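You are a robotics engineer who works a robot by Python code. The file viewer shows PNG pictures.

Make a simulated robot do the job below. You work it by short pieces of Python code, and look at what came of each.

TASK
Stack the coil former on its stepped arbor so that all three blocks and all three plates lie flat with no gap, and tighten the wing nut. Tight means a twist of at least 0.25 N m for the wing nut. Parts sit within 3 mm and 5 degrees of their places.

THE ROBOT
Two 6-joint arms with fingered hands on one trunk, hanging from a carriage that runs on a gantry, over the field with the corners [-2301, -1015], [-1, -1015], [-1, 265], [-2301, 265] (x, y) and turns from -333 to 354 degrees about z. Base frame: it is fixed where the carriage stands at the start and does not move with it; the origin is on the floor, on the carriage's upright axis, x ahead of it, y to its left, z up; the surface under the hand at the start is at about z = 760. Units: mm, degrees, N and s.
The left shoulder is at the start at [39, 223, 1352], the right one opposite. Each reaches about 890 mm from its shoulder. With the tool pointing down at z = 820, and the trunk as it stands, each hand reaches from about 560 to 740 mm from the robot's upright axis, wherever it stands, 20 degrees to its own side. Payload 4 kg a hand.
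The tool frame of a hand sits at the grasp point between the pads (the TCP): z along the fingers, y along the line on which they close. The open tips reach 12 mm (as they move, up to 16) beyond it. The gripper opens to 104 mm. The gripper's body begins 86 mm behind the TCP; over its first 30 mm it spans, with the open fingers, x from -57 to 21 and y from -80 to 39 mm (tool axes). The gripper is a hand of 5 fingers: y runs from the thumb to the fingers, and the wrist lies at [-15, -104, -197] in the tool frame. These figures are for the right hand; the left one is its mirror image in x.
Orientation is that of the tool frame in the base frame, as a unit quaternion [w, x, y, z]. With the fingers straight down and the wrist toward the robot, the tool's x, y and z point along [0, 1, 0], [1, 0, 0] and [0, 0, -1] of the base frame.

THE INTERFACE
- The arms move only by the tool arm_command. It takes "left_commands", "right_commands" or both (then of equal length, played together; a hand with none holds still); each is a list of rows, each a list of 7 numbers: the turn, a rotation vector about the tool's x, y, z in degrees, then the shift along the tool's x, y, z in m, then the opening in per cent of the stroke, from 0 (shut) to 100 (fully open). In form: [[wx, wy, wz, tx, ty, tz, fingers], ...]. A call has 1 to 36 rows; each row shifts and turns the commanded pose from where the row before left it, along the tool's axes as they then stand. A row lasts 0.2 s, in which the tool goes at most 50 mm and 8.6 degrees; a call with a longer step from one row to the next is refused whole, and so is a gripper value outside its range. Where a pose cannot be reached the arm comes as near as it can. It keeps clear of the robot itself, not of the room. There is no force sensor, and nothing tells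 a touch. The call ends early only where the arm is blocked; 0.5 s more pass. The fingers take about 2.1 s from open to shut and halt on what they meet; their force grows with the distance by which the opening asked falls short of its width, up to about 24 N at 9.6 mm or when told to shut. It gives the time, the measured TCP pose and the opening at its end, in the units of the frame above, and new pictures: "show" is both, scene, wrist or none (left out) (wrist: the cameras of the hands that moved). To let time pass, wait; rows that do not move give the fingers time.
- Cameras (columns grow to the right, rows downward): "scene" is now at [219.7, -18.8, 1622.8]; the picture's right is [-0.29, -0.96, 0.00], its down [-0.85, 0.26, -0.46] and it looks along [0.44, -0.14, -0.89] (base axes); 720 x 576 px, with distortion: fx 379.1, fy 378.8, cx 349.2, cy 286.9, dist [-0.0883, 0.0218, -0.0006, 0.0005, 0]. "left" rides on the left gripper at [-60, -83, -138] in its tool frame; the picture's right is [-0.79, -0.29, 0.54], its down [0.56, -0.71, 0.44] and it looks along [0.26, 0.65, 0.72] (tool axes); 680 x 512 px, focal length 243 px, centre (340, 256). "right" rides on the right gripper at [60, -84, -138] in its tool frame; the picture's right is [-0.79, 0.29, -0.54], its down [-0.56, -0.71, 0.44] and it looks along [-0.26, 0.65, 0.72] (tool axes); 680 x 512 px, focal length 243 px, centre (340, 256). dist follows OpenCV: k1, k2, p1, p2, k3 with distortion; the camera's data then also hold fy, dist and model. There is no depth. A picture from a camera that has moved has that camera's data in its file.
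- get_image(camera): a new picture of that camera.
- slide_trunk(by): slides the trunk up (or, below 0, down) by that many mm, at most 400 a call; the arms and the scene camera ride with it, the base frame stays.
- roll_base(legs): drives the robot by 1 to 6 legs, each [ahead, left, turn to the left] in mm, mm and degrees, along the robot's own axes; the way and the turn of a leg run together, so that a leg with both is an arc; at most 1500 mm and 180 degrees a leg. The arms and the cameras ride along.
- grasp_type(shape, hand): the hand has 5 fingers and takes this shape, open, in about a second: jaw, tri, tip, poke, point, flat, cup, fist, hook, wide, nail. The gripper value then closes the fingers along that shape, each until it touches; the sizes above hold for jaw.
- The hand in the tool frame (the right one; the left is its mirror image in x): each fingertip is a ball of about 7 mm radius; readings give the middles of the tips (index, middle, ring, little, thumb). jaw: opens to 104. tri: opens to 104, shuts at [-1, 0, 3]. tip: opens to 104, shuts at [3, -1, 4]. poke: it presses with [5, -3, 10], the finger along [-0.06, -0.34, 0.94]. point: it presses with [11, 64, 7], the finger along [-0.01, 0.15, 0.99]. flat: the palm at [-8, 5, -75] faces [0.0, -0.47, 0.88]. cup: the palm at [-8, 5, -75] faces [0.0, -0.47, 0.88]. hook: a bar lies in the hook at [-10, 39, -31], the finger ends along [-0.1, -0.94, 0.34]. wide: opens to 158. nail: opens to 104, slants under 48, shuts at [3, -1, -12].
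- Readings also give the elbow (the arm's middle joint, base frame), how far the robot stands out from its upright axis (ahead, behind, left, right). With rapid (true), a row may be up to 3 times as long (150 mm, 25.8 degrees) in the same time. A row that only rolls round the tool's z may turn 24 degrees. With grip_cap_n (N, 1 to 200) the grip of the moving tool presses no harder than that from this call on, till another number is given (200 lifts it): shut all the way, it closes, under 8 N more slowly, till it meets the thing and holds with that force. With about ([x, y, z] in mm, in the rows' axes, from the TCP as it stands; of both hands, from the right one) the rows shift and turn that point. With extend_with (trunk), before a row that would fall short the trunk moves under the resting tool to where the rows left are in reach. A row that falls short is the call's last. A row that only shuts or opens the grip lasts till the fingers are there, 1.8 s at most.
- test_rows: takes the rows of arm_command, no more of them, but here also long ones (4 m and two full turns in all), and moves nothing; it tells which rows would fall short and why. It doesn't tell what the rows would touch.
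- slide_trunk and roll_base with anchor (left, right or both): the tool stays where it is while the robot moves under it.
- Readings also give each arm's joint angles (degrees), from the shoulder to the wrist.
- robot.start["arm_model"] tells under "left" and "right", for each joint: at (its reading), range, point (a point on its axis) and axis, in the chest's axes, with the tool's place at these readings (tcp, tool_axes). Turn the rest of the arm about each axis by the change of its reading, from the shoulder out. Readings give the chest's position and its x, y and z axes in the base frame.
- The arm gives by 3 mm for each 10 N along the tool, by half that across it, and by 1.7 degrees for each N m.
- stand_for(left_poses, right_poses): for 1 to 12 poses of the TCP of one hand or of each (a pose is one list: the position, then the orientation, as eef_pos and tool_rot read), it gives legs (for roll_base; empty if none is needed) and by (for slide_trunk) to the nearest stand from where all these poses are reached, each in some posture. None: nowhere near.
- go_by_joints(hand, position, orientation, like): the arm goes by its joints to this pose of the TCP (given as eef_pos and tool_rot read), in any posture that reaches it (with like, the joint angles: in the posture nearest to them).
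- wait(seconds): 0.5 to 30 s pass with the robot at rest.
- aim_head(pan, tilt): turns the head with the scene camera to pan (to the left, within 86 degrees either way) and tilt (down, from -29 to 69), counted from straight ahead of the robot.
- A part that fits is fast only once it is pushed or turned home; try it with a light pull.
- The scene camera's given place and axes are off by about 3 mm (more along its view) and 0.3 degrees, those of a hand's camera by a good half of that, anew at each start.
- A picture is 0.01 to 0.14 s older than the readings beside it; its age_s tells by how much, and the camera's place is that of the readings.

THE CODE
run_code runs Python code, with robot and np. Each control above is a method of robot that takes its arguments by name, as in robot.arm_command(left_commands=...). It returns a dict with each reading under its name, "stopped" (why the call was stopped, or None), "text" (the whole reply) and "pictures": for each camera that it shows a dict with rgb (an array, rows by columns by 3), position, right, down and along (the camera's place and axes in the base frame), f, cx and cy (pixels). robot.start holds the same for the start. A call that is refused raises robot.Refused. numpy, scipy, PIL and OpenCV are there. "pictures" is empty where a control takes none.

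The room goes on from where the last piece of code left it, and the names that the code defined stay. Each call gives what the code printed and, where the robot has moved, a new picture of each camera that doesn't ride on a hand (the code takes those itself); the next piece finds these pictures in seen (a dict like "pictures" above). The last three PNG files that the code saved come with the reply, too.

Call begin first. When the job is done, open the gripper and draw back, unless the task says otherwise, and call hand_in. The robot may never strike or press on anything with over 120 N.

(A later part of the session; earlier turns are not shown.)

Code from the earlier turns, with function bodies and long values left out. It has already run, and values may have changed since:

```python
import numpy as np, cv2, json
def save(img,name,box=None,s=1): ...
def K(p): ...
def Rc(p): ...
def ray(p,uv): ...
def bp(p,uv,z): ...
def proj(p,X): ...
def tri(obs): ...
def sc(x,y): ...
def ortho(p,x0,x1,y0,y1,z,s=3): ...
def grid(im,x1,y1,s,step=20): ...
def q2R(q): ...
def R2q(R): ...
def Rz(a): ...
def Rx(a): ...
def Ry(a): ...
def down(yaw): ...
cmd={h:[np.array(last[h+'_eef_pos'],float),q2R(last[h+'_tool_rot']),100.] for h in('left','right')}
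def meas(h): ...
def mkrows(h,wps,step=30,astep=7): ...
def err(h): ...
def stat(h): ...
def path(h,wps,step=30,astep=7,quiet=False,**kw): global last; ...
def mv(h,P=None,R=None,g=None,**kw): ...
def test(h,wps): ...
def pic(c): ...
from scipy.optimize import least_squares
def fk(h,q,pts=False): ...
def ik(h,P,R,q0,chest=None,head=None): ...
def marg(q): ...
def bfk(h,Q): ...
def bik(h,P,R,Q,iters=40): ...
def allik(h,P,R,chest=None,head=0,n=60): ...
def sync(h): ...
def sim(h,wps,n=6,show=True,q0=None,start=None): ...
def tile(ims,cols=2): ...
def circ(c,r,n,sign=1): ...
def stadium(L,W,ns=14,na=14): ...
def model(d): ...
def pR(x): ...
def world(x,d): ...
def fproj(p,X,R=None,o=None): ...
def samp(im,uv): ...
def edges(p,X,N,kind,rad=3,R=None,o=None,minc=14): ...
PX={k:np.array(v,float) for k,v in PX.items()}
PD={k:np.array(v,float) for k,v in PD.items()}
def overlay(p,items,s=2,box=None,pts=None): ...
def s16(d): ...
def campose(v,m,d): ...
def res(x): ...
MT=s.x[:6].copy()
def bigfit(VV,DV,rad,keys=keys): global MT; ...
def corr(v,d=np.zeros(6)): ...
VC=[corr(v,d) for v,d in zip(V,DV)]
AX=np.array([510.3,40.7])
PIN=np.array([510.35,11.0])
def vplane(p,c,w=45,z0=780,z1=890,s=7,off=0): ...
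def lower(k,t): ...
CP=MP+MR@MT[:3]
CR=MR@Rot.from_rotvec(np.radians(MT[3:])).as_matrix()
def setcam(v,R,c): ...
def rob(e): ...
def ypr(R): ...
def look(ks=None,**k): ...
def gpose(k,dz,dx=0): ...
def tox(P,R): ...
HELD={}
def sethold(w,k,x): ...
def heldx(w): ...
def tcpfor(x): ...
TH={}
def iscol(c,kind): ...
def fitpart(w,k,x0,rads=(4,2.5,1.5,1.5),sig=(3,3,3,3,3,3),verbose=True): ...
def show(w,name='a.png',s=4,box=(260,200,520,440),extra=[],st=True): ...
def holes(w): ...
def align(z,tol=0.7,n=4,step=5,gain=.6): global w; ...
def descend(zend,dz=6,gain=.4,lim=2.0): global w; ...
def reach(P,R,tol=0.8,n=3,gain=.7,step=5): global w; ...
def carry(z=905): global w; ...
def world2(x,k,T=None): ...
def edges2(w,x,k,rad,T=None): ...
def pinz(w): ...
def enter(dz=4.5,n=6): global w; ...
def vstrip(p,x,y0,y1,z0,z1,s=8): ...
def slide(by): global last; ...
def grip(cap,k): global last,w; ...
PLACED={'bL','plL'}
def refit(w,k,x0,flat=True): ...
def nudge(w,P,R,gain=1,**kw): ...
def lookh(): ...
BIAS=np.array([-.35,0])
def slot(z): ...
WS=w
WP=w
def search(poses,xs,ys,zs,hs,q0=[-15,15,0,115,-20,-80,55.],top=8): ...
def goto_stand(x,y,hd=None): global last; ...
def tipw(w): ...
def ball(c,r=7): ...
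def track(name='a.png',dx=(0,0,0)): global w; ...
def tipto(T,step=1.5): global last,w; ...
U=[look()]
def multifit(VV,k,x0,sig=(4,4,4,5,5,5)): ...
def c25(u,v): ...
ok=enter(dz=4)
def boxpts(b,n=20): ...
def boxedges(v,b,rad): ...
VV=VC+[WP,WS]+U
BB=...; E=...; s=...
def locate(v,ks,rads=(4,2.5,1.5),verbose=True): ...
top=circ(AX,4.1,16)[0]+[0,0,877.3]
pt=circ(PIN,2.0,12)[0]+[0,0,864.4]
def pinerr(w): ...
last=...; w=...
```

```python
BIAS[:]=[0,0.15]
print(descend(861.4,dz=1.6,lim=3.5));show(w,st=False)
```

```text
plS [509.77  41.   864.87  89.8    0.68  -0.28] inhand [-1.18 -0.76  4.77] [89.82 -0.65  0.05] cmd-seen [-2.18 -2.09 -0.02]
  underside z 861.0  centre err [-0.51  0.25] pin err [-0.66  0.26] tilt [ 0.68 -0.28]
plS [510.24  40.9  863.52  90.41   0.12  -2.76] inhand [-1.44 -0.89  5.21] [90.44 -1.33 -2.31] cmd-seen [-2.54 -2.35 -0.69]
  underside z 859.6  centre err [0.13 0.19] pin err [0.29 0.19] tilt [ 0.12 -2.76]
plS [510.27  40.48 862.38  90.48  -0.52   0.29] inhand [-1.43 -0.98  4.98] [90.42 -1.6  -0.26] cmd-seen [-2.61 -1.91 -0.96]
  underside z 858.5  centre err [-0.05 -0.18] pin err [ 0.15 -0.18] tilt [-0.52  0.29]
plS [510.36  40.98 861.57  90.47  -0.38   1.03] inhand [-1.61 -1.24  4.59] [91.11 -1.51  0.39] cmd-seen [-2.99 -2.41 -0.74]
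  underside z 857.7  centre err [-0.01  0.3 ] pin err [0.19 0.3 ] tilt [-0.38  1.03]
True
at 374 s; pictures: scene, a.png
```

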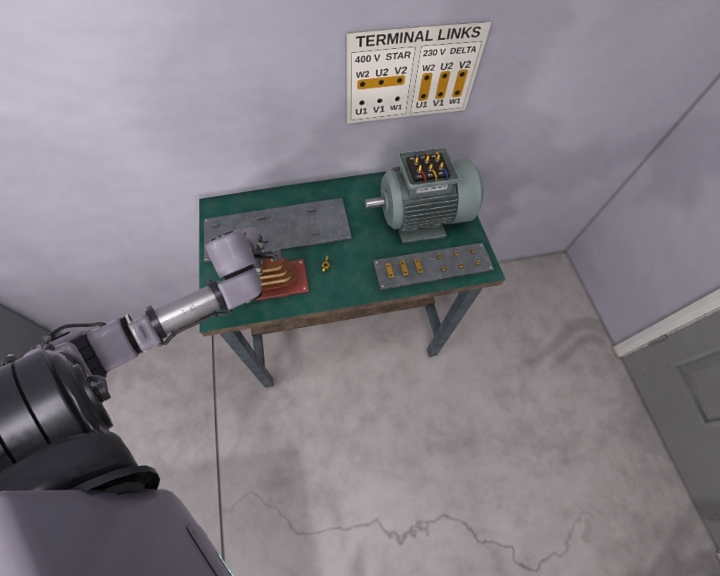

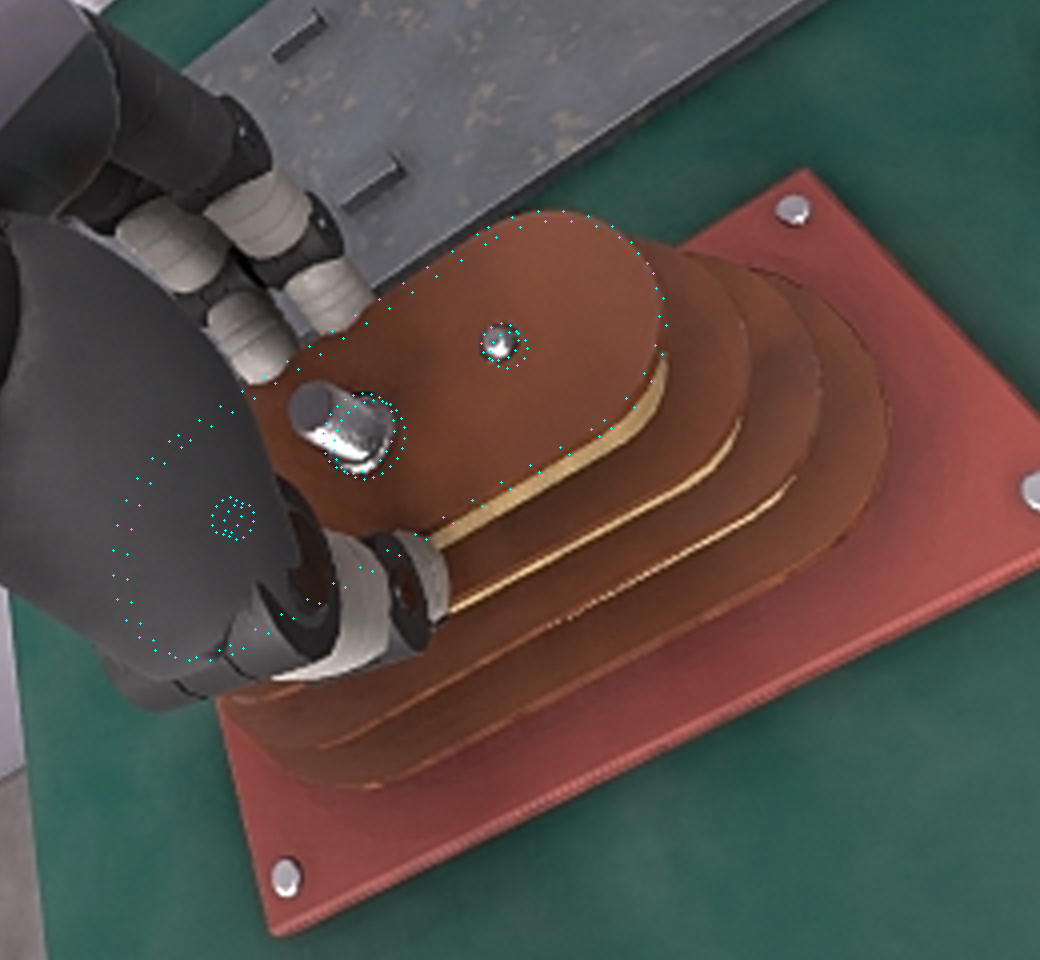

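```python
mv('left',g=58);w=look();PX['plS']=fitpart(w,'plS',slot(861),sig=(3,3,3,3,1,1))
mv('left',cmd['left'][0]*[1,1,0]+[0,0,905],step=15);w=look();fitpart(w,'plS',PX['plS'],sig=(3,3,3,3,1,1));PLACED.add('plS')
ws=[([545,-60,905],down(-30),None),([560,-110,815],down(-45),None)]
sim('left',ws+[([600,-110,810],down(-90),None)])
path('left',ws,step=25,astep=6);N1=look();save(N1['rgb'],'a.png',s=1.8)
```

```text
left t 375.6 pos [510.6  42.  866.7] err [1.91 1.74 1.32] rot [-0.   -0.09 -0.25] open 60.1 J [-18.7, 39.1, 0.0, 100.8, 1.8, -66.3, 76.3]
loc d [ 0.31 -0.1  -0.04 -0.01 -0.09  0.05] n 99 med 0.19 TCP [511.67  42.73 866.  ] ypr [-0.62  0.62 -1.13]
plS [510.86  41.1  860.95  90.21  -0.4   -0.17] n 62 med 0.51 sd [0.13 0.05 0.24 0.21 0.3  0.24]
left t 376.7 pos [509.6  42.3 904.8] err [ 0.91  2.04 -0.2 ] rot [-0.   -0.09 -0.25] open 60.6 J [-21.6, 46.0, 0.0, 107.8, 6.5, -70.9, 80.5]
loc d [ 1.31 -0.14  0.38 -0.04 -0.22  0.01] n 87 med 0.26 TCP [510.81  41.99 904.91] ypr [-0.59  0.43 -1.23]
plS [510.31  41.01 861.66  90.23  -0.57  -0.18] n 69 med 0.35 sd [0.1  0.06 0.23 0.16 0.29 0.26]
[545. -60. 905.] [ -2.  37.   0.  95.  15. -61.  37.] ok True marg 38 elbow [ 248.  241. 1093.]
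[ 560. -110.  815.] [ 12.  27.   0.  69.  23. -46.   6.] ok True marg 50 elbow [ 242.  155. 1075.]
[ 600. -110.  810.] [ 48.  32.   0.  12.  64. -58. -86.] ok False marg 10 elbow [ 341.   44. 1197.]
left t 379.1 pos [ 560.8 -107.3  814.1] err [ 0.8  2.7 -0.9] rot [0.11 0.04 0.18] open 60.6 J [11.1, 27.1, 0.0, 69.2, 22.9, -45.8, 6.3]
loc d [ 0.51 -0.27  0.17 -0.03 -0.08 -0.04] n 10 med 0.18 TCP [ 561.88 -107.81  814.86] ypr [-44.95   0.04   0.15]
at 379 s; pictures: scene, a.png
```

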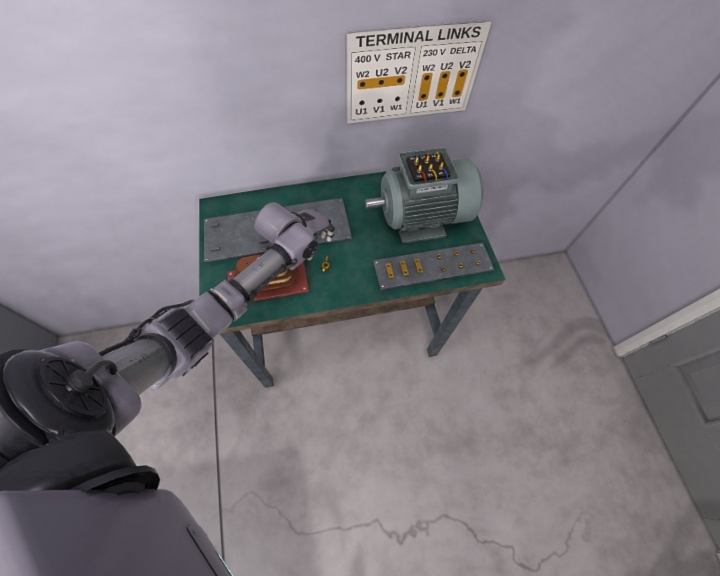

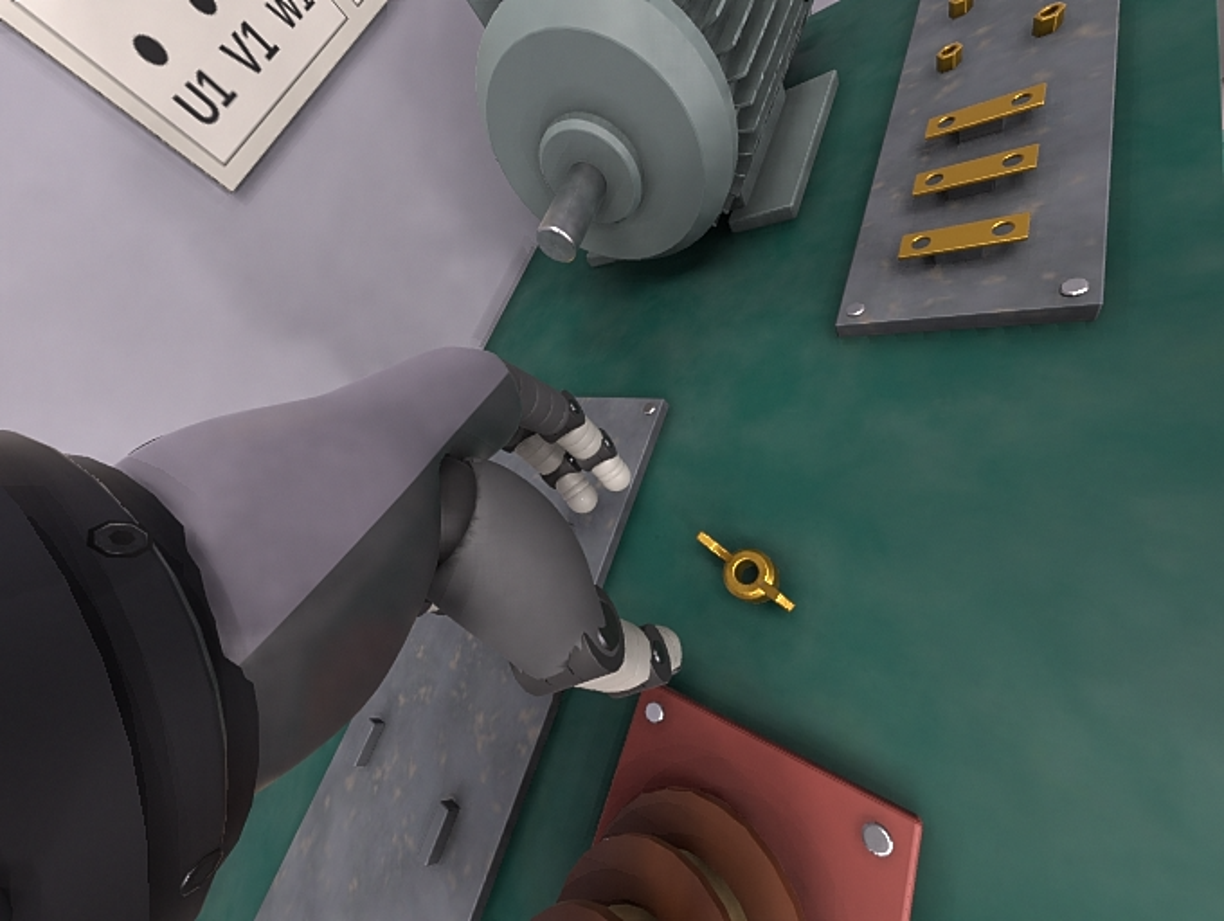

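```python
ws=[([580,-70,830],down(-70),None),([592,-70,800],down(-80),None)]
sim('left',ws)
NC=np.array([529.5,-120.2]);NA=-23.2
def nutplane(p,c,ang,off=0,w=32,z0=752,z1=790,s=12):
    t=np.array([np.cos(np.radians(ang)),np.sin(np.radians(ang))]);d=np.array([-t[1],t[0]])
    a=np.arange(-w,w,1/s);zs=np.arange(z1,z0,-1/s);A,Z=np.meshgrid(a,zs)
    X=np.c_[c[0]+off*d[0]+A.ravel()*t[0],c[1]+off*d[1]+A.ravel()*t[1],Z.ravel()]
    uv=fproj(p,X).reshape(A.shape+(2,)).astype(np.float32);im=cv2.remap(p['rgb'],uv[...,0],uv[...,1],cv2.INTER_CUBIC)
    for z in range(int(np.ceil(z0/5)*5),int(z1),5):
        v=int((z1-z)*s);cv2.line(im,(0,v),(10,v),(255,255,255),1);cv2.putText(im,str(z),(12,v+4),0,.4,(255,255,255),1)
    for x in range(-30,31,5):
        u=int((x+w)*s);cv2.line(im,(u,0),(u,16 if x%10==0 else 8),(255,255,255),1)
    return im
save(np.vstack([nutplane(VC[2],NC,NA,1.7),nutplane(VC[1],NC,NA,1.7)]),'a.png')
save(np.hstack([grid(ortho(v,500,560,-150,-90,z,10),560,-90,10,10) for v,z in((N1,768),(VC[2],768))]),'b.png')
```

```text
[580. -70. 830.] [ 13.  38.   0.  65.  57. -51. -34.] ok True marg 52 elbow [ 288.  186. 1111.]
[592. -70. 800.] [ 26.  36.   0.  42.  66. -54. -63.] ok True marg 40 elbow [ 312.  128. 1133.]
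at 379 s; pictures: a.png, b.png
```

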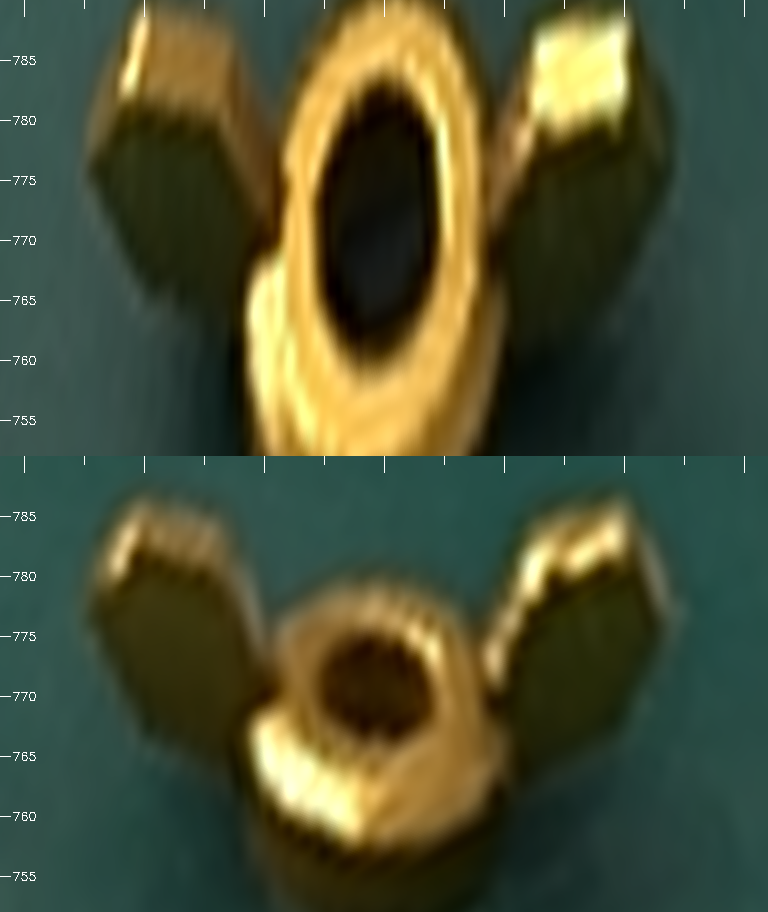

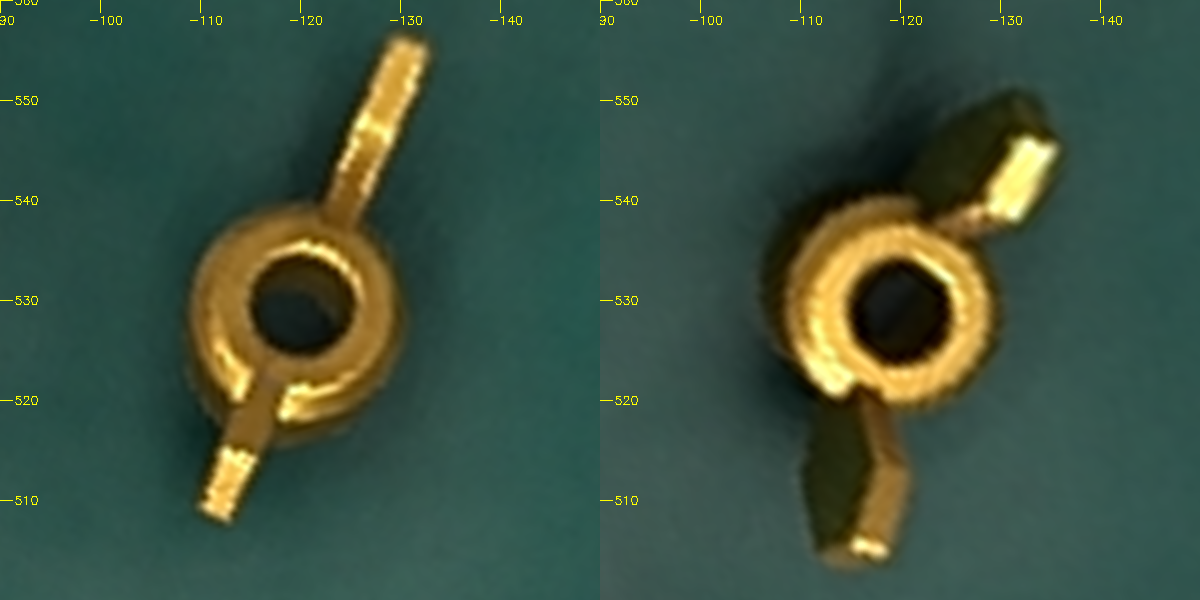

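```python
NC=np.array([529.1,-119.9]);NA=-22.7
pp=[([510,41,895],down(y)) for y in(10,-20,-50,-80)]+[([529,-120,900],down(-90)),([529,-120,900],down(-113)),([529,-120,773],down(-113))]
search(pp,(0,-50,-100,-150),range(-200,251,50),(1200,1250,1300,1350,1400),range(-90,-9,10),q0=[-20,40,0,105,0,-70,80.])
```

```text
[   0.  150. 1400.  -60.] [27. 29. 26. 27. 41. 36. 36.]
[ -50.   50. 1400.  -50.] [36. 31. 31. 34. 43. 31. 25.]
[ -50.  -50. 1400.  -40.] [35. 32. 33. 38. 38. 25. 26.]
[   0.  200. 1400.  -70.] [26. 29. 27. 25. 46. 45. 37.]
[   0.  -50. 1400.  -40.] [29. 26. 26. 29. 37. 25. 37.]
[ -50.  100. 1350.  -50.] [28. 27. 25. 29. 35. 25. 33.]
[   0.   50. 1400.  -50.] [29. 26. 25. 27. 41. 31. 37.]
[   0.  250. 1400.  -70.] [26. 34. 30. 31. 44. 42. 23.]
[[-13.   4.   0. 108. -31. -83.  72.]
 [-21.  13.   0. 115. -16. -68.  50.]
 [-27.  27.   0. 118.   7. -54.  28.]
 [-29.  42.   0. 117.  38. -45.  -3.]
 [  5.  18.   0.  97.  36. -69. -29.]
 [ 11.  22.   0.  90.  51. -79. -53.]
 [ 17.  16.   0.  61.  51. -64. -73.]]
at 379 s; pictures: none, as the robot has not moved
```

```python
path('left',[([560,-107,915],None,None),([480,-90,925],down(-45),40)],step=25)
slide(30);goto_stand(-30,60,-52)
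Rn=down(NA-90);Pn=np.r_[NC,772.9]-Rn[:,0]*0.6
ws=[([560,-100,920],down(-80),None),(Pn+[0,0,110],Rn,None),(Pn+[0,0,50],Rn,None)]
sim('left',ws+[(Pn,None,None)]);test('left',ws+[(Pn,None,None)])
```

```text
left t 381.3 pos [482.3 -87.1 925.9] err [2.3 2.9 0.9] rot [ 0.09 -0.21  0.28] open 39.5 J [-5.9, 35.2, 0.0, 107.2, 19.5, -64.5, 26.4]
None [-148.7, 71.6, 1398.7] [481.4, -88.0, 954.8] [480. -90. 955.]
None [-29.3, 59.5, -52.3] [-31.0, 60.3, 1399.6]
[ 560. -100.  920.] [  3.  27.   0. 100.  43. -68. -25.] ok True marg 38 elbow [ 324.  225. 1096.]
[ 528.55 -119.67  882.9 ] [ 12.  23.   0.  87.  56. -81. -62.] ok True marg 34 elbow [ 334.  174. 1096.]
[ 528.55 -119.67  822.9 ] [ 14.  20.   0.  74.  54. -74. -71.] ok True marg 35 elbow [ 328.  153. 1093.]
[ 528.55 -119.67  772.9 ] [ 18.  18.   0.  59.  54. -69. -80.] ok True marg 41 elbow [ 332.  126. 1097.]
every row is in reach
left fingertips at the last pose, as now bent (base frame): [[508.0, -143.0, 770.0], [525.0, -149.0, 770.0], [553.0, -123.0, 829.0], [569.0, -127.0, 836.0], [538.0, -93.0, 771.0]]
at 384 s; pictures: scene
```

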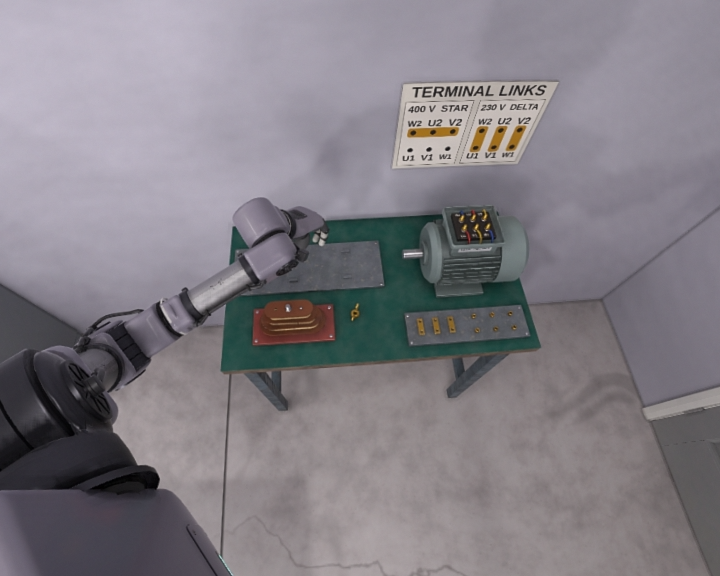

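```python
ws2=[([660,30,920],down(-80),None),([680,30,850],down(-92),None)]
sim('left',ws2);path('left',ws2,step=25,astep=6)
ST=['box','fl','bS','bM'];w=look()
def halfw(k): return PD[k][1]/2-(0.3 if k[0]=='p' else 0)
save(np.hstack([vstrip(w,510.3+halfw(k),12,32,780,870,9) for k in('plS','bS','plM','bM','plL','bL')]),'a.png')
save(w['rgb'],'b.png',(440,0,680,340),3)
```

```text
[660.  30. 920.] [ -2.  52.   0.  86.  74. -54. -39.] ok True marg 39 elbow [ 396.  313. 1185.]
[680.  30. 850.] [ 16.  41.   0.  57.  75. -65. -72.] ok True marg 50 elbow [ 410.  224. 1158.]
left t 386.8 pos [678.9  31.  850.5] err [-1.1  1.   0.5] rot [-0.11  0.12  0.05] open 40.1 J [15.8, 41.1, 0.0, 57.0, 75.6, -65.2, -72.2]
loc d [-0.07  0.02  0.    0.    0.01 -0.01] n 14 med 0.11 TCP [678.57  31.01 850.36] ypr [-92.    -0.09  -0.06]
at 387 s; pictures: scene, a.png, b.png
```

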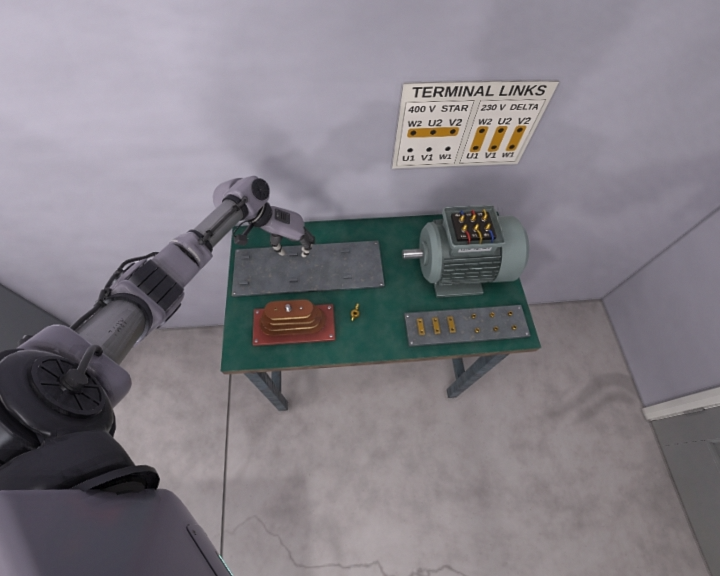

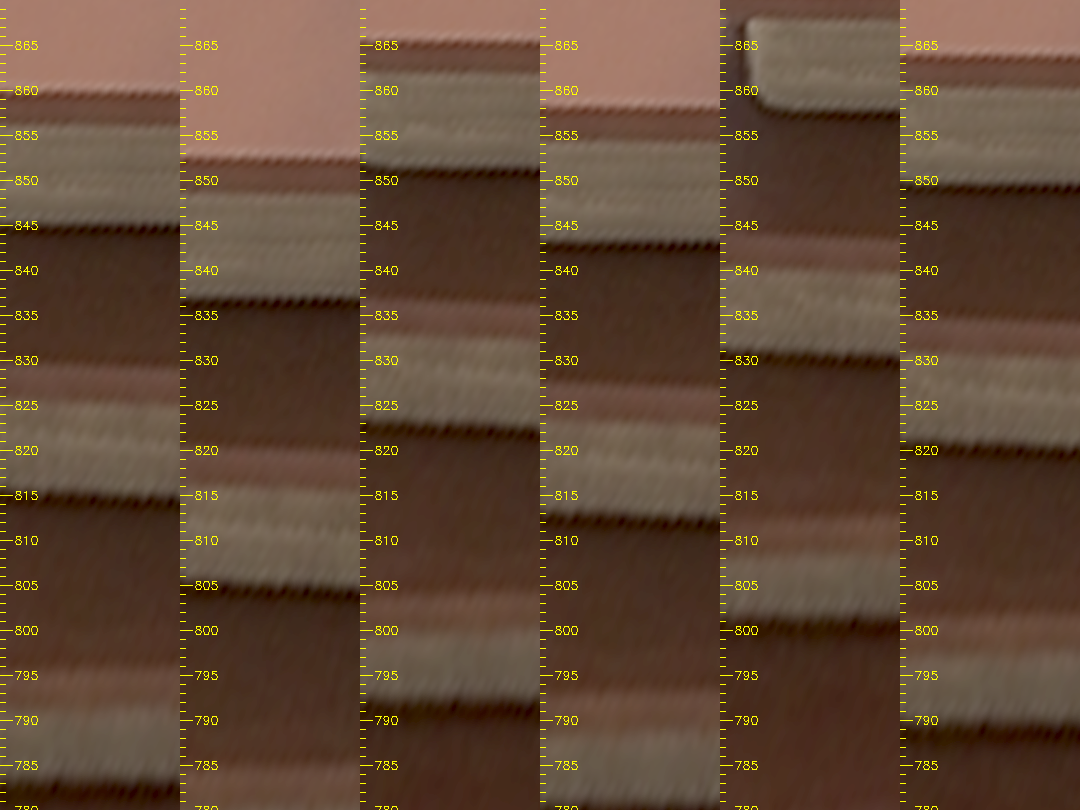

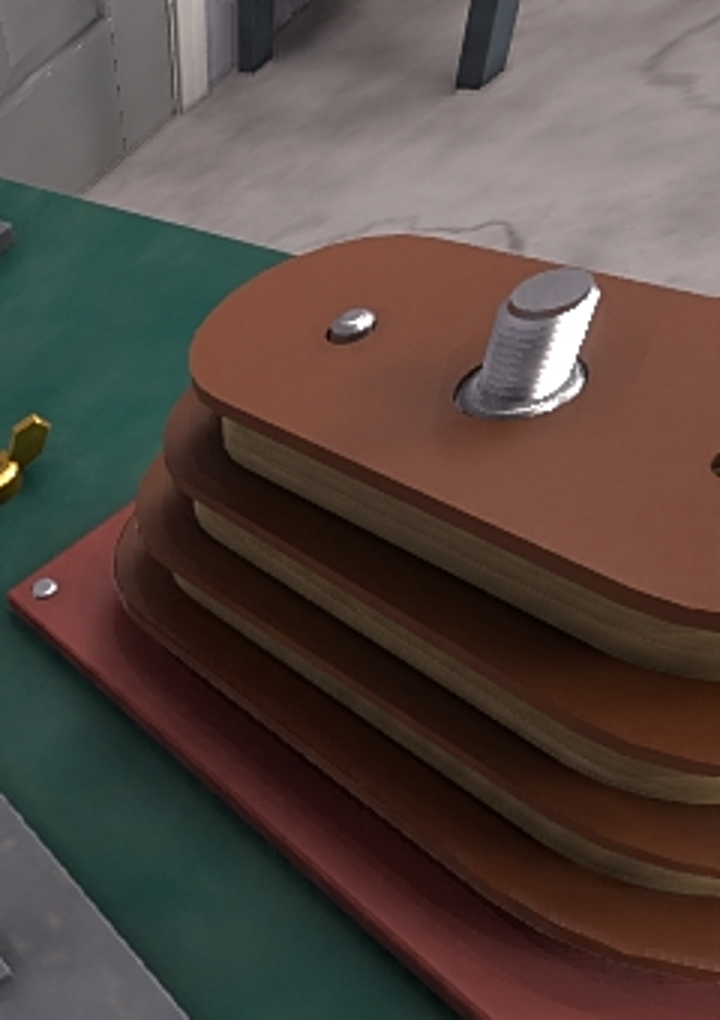

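```python
def nutmodel():
    P=[circ((0,0),5.1,16)[0]+[0,0,10],circ((0,0),10.5,24)[0]+[0,0,6.5],circ((0,0),10.5,24)[0]]
    prof=np.array([[9,10],[13,20],[21,21.3],[24,16],[20,6.5],[10.5,2.5]])
    t=np.linspace(0,1,5,endpoint=False)[:,None];pr=np.vstack([a+(b-a)*t for a,b in zip(prof[:-1],prof[1:])])
    for s in(1,-1):
        for y in(1.8,-1.8):P.append(np.c_[s*pr[:,0],0*pr[:,0]+y,pr[:,1]])
    return np.vstack(P)
NM=nutmodel()
def nutw(x): return NM@pR(x).T+x[:3]
NX=np.array([*NC,759.7,NA,0,0])
path('left',[([640,-50,900],down(-90),34),([570,-110,890],down(-105),None),(Pn+[0,0,95],Rn,None)],step=25,astep=6);w=look();a=overlay(w,[nutw(NX)],8,(335,275,435,375))
nudge(w,Pn+[0,0,30],Rn,step=12);w=look()
save(np.hstack([a,overlay(w,[nutw(NX)],8,(320,260,420,360))]),'a.png');save(w['rgb'],'b.png',s=1.5);print(last['left_fingertips'])
```

```text
left t 389.6 pos [ 527.6 -117.8  868.4] err [-0.95  1.87  0.5 ] rot [0.   0.   0.21] open 33.1 J [11.6, 22.4, 0.0, 84.3, 54.9, -79.1, -63.8]
loc d [ 0.52  0.1   0.21  0.02 -0.1   0.02] n 44 med 0.23 TCP [ 528.65 -116.39  869.08] ypr [-112.29    0.11    0.13]
left t 391.2 pos [ 527.2 -123.   802. ] err [-1.24 -0.05  0.28] rot [0.1  0.06 0.15] open 33.1 J [15.6, 18.4, 0.0, 68.1, 53.6, -72.5, -74.8]
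loc d [ 0.74  0.77 -0.    0.12 -0.09  0.06] n 39 med 0.48 TCP [ 526.62 -121.36  802.76] ypr [-112.96    0.18   -0.06]
[[-8.8, 25.5, 3.9], [9.8, 24.3, 4.6], [26.1, -7.4, -55.3], [41.8, -9.7, -60.7], [0.3, -25.8, 2.6]]
at 391 s; pictures: scene, a.png, b.png
```

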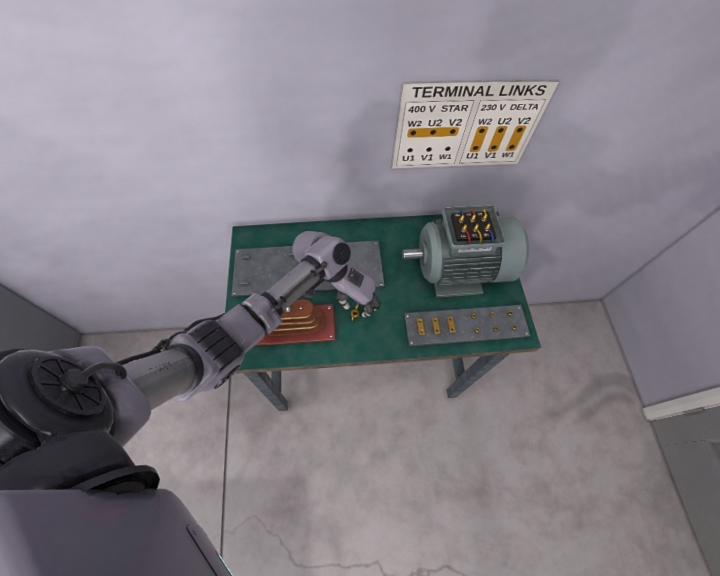

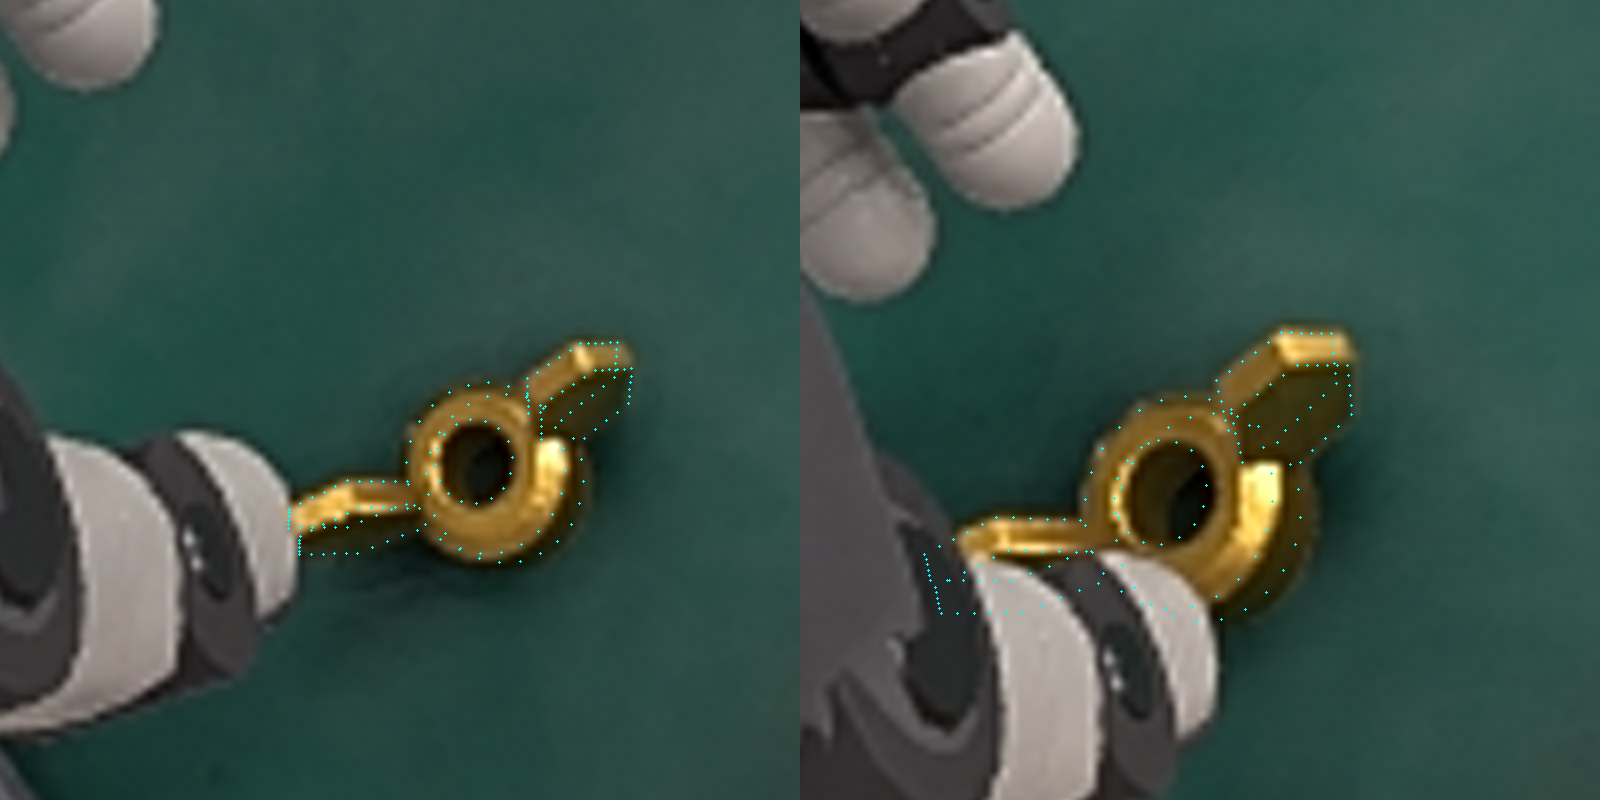

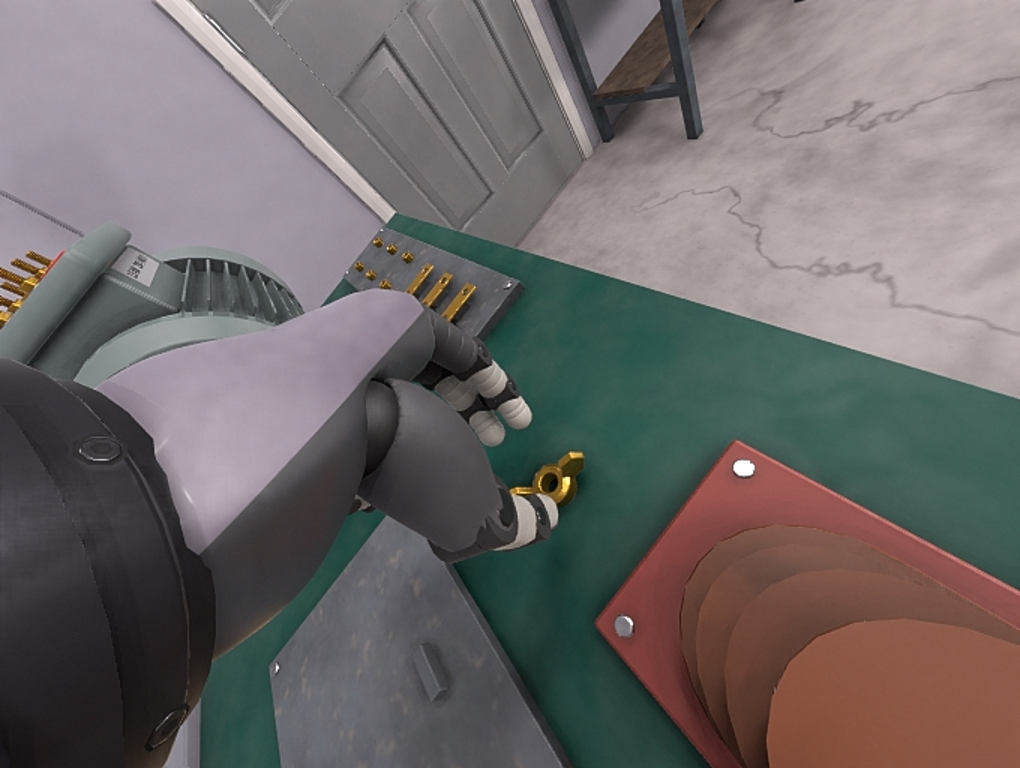

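```python
reach(Pn+[0,0,14],Rn,n=1,step=6,gain=.9);reach(Pn+[0,0,4],Rn,n=1,step=4);reach(Pn,Rn,n=2,step=2,tol=.8);print(Pn,cmd['left'][0]-w['P'],last['left_fingertips'])
save(np.hstack([overlay(w,[nutw(NX)],8,(290,250,390,350)),overlay(w,[],8,(290,250,390,350))]),'a.png')
```

```text
no edges
loc d [ 0.19  0.55 -0.07  0.09 -0.01  0.04] n 34 med 0.28 TCP [ 530.18 -118.41  776.71] ypr [-112.82   -0.31   -0.06]
loc d [ 0.34  0.59  0.28  0.05 -0.05  0.02] n 28 med 0.39 TCP [ 529.04 -119.54  775.13] ypr [-112.45   -0.38   -0.  ]
loc d [-0.39  0.24  0.09  0.06  0.06  0.03] n 33 med 0.34 TCP [ 528.73 -118.96  771.6 ] ypr [-112.38    0.14   -0.26]
[ 528.55 -119.67  772.9 ] [ 0.78 -1.55 -0.61] [[-8.8, 25.5, 3.9], [9.8, 24.3, 4.6], [26.1, -7.4, -55.3], [41.8, -9.7, -60.7], [0.3, -25.8, 2.6]]
at 395 s; pictures: scene, a.png
```

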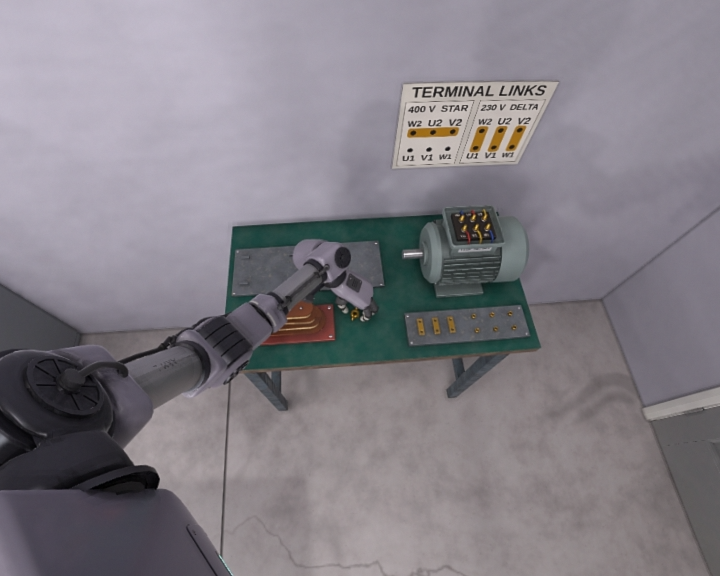

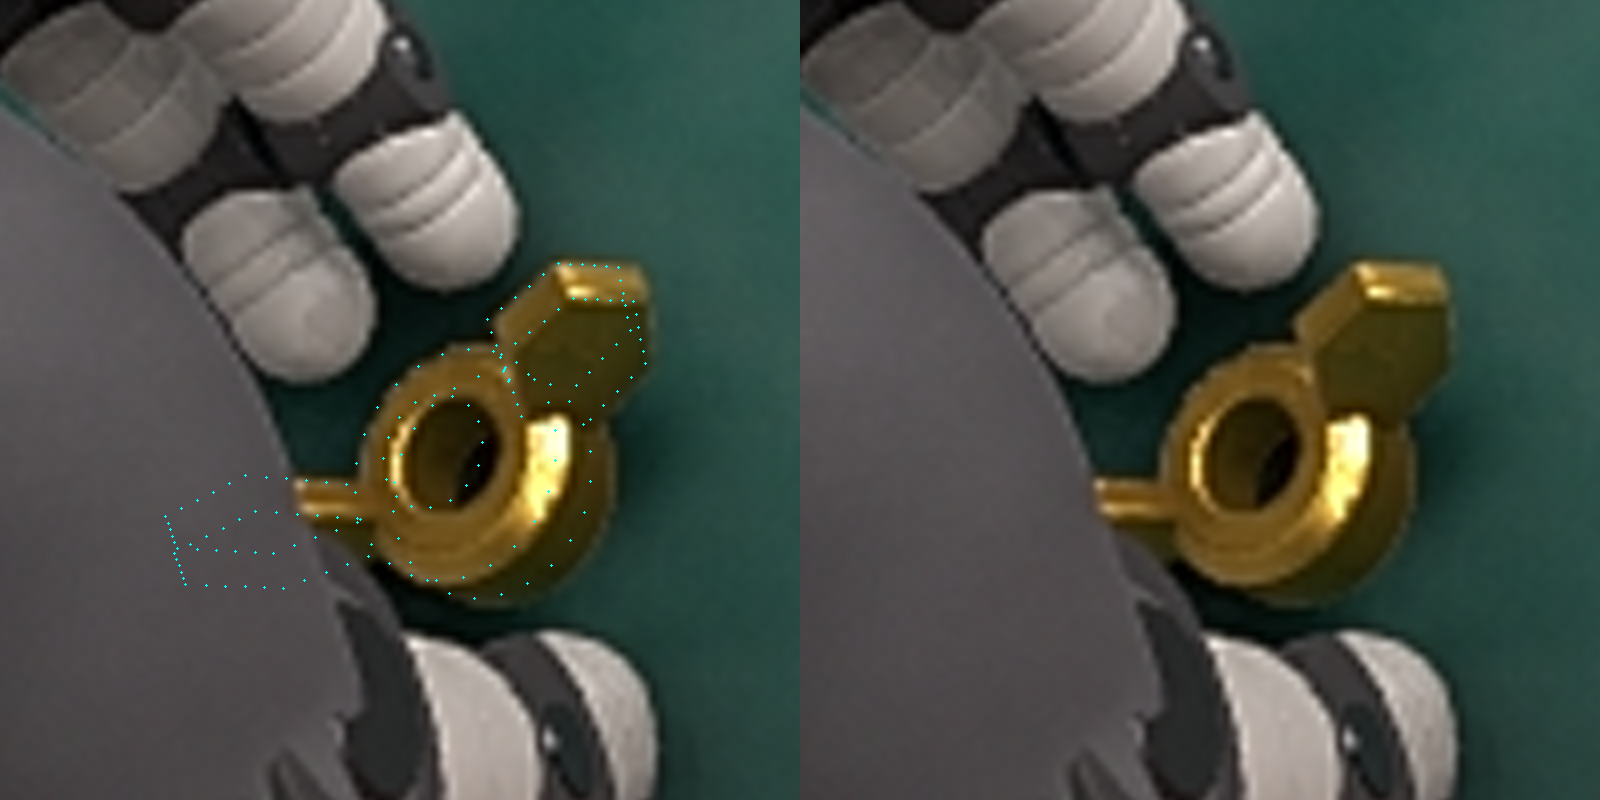

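```python
mv('left',cmd['left'][0]-Rn[:,0]*0.9+[0,0,.4],quiet=True)
mv('left',g=0,grip_cap_n=10,quiet=True);last=robot.wait(seconds=1.5);print(last['left_opening'],last['left_fingertips'])
w=look();a=overlay(w,[],8,(290,250,390,350))
mv('left',cmd['left'][0]+[0,0,8],step=2,quiet=True);last=robot.wait(seconds=1);w=look();print(last['left_opening'],last['left_fingertips'])
save(np.hstack([a,overlay(w,[],8,(290,250,390,350))]),'a.png')
```

```text
11.4 [[-6.1, 10.7, 3.8], [10.4, 12.5, 4.6], [27.7, -4.8, -64.5], [43.3, -7.7, -70.0], [1.2, -17.2, 2.8]]
loc d [ 0.63  0.45 -0.21  0.08 -0.05  0.06] n 27 med 0.39 TCP [ 527.67 -118.08  772.19] ypr [-112.58    0.15   -0.06]
loc d [-0.07  1.13 -0.38  0.14  0.02  0.04] n 32 med 0.35 TCP [ 527.42 -119.34  779.2 ] ypr [-112.57    0.2    -0.11]
11.4 [[-6.1, 10.7, 3.8], [10.4, 12.5, 4.6], [27.7, -4.8, -64.5], [43.3, -7.7, -70.0], [1.2, -17.2, 2.8]]
at 400 s; pictures: scene, a.png
```

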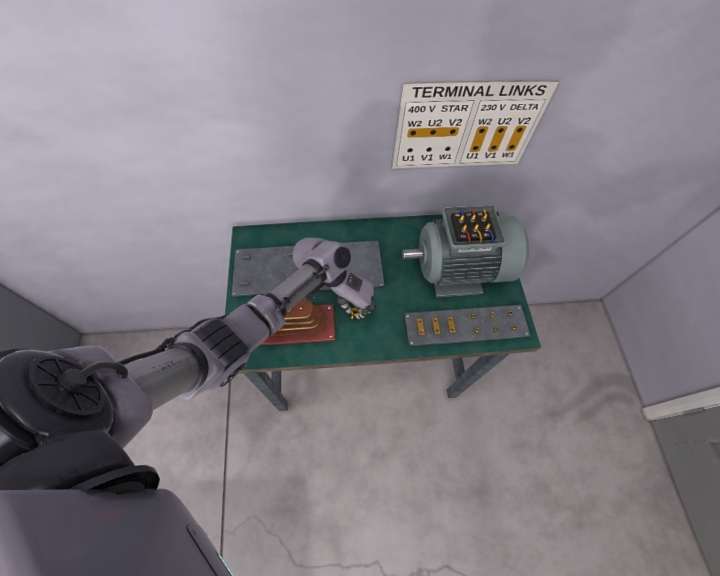

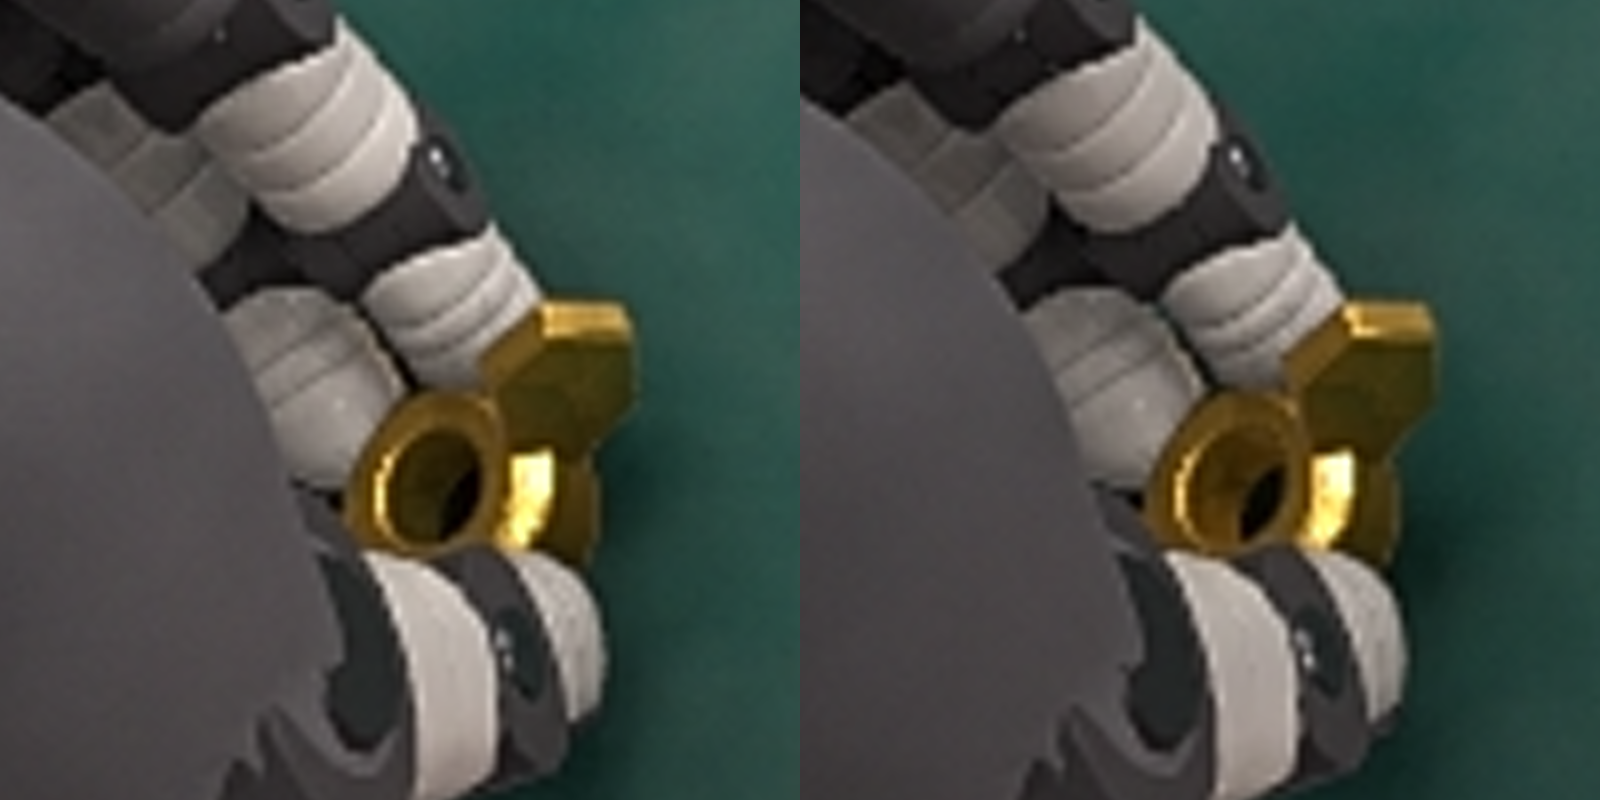

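```python
CAMT=dict(position=CP,right=CR[:,0],down=CR[:,1],along=CR[:,2],f=w['f'],cx=w['cx'],cy=w['cy'])
def c8(u,v): return (290+(u+.5)/8-.5,250+(v+.5)/8-.5)
print('before',bp(CAMT,c8(450,455),771.9-769.7),'after',bp(CAMT,c8(437,490),2.5))
hp=bp(CAMT,c8(437,490),2.5)
HELD.update(k='nut',p=hp+[0,0,10],R=Rn.T@Rz(NA))
def nutover(w,s=8,box=(290,250,390,350),extra=[]): return overlay(w,[nutw(heldx(w))]+list(extra),s,box)
a=nutover(w)
def nutpose(z,yaw):
    R=down(yaw);return np.r_[AX,z]-R@HELD['p'],R
P1,R1=nutpose(892,0)
ws=[(cmd['left'][0]+[0,-8,40],None,None),([535,-115,905],down(-100),None),([535,-60,910],down(-60),None),([520,10,910],down(-20),None),(P1,R1,None)]
sim('left',ws);path('left',ws,step=15,astep=5)
ST=['box','fl','plS','bS','bM'];w=look();print(heldx(w))
save(np.hstack([a,nutover(w,extra=[top])]),'a.png');show(w,'b.png',st=True) if 0 else save(w['rgb'],'b.png',s=1.5)
```

```text
before [-0.63 -0.47  2.2 ] after [ 1.79 -2.54  2.5 ]
[ 528.68 -128.16  819.4 ] [ 15.  19.   0.  72.  53. -74. -72.] ok True marg 41 elbow [ 327.  142. 1093.]
[ 535. -115.  905.] [  7.  25.   0.  95.  52. -75. -46.] ok True marg 40 elbow [ 329.  200. 1095.]
[535. -60. 910.] [ -9.  26.   0. 109.  25. -61.   1.] ok True marg 35 elbow [ 278.  270. 1089.]
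[520.  10. 910.] [-18.  20.   0. 115.  -6. -67.  45.] ok True marg 29 elbow [ 218.  295. 1083.]
[512.84  38.91 904.5 ] [-19.  16.   0. 114. -17. -75.  62.] ok True marg 29 elbow [ 196.  285. 1077.]
left t 407.2 pos [509.9  37.7 907.3] err [-2.94 -1.21  2.8 ] rot [0.08 0.08 0.  ] open 0.0 J [-18.6, 15.2, 0.0, 114.0, -17.5, -75.7, 61.0]
loc d [ 0.03 -0.   -0.34 -0.06  0.1   0.08] n 140 med 0.28 TCP [511.83  37.38 906.8 ] ypr [-0.    0.24  0.19]
[509.24  39.21 894.31  90.    -0.19   0.24]
at 407 s; pictures: scene, a.png, b.png
```

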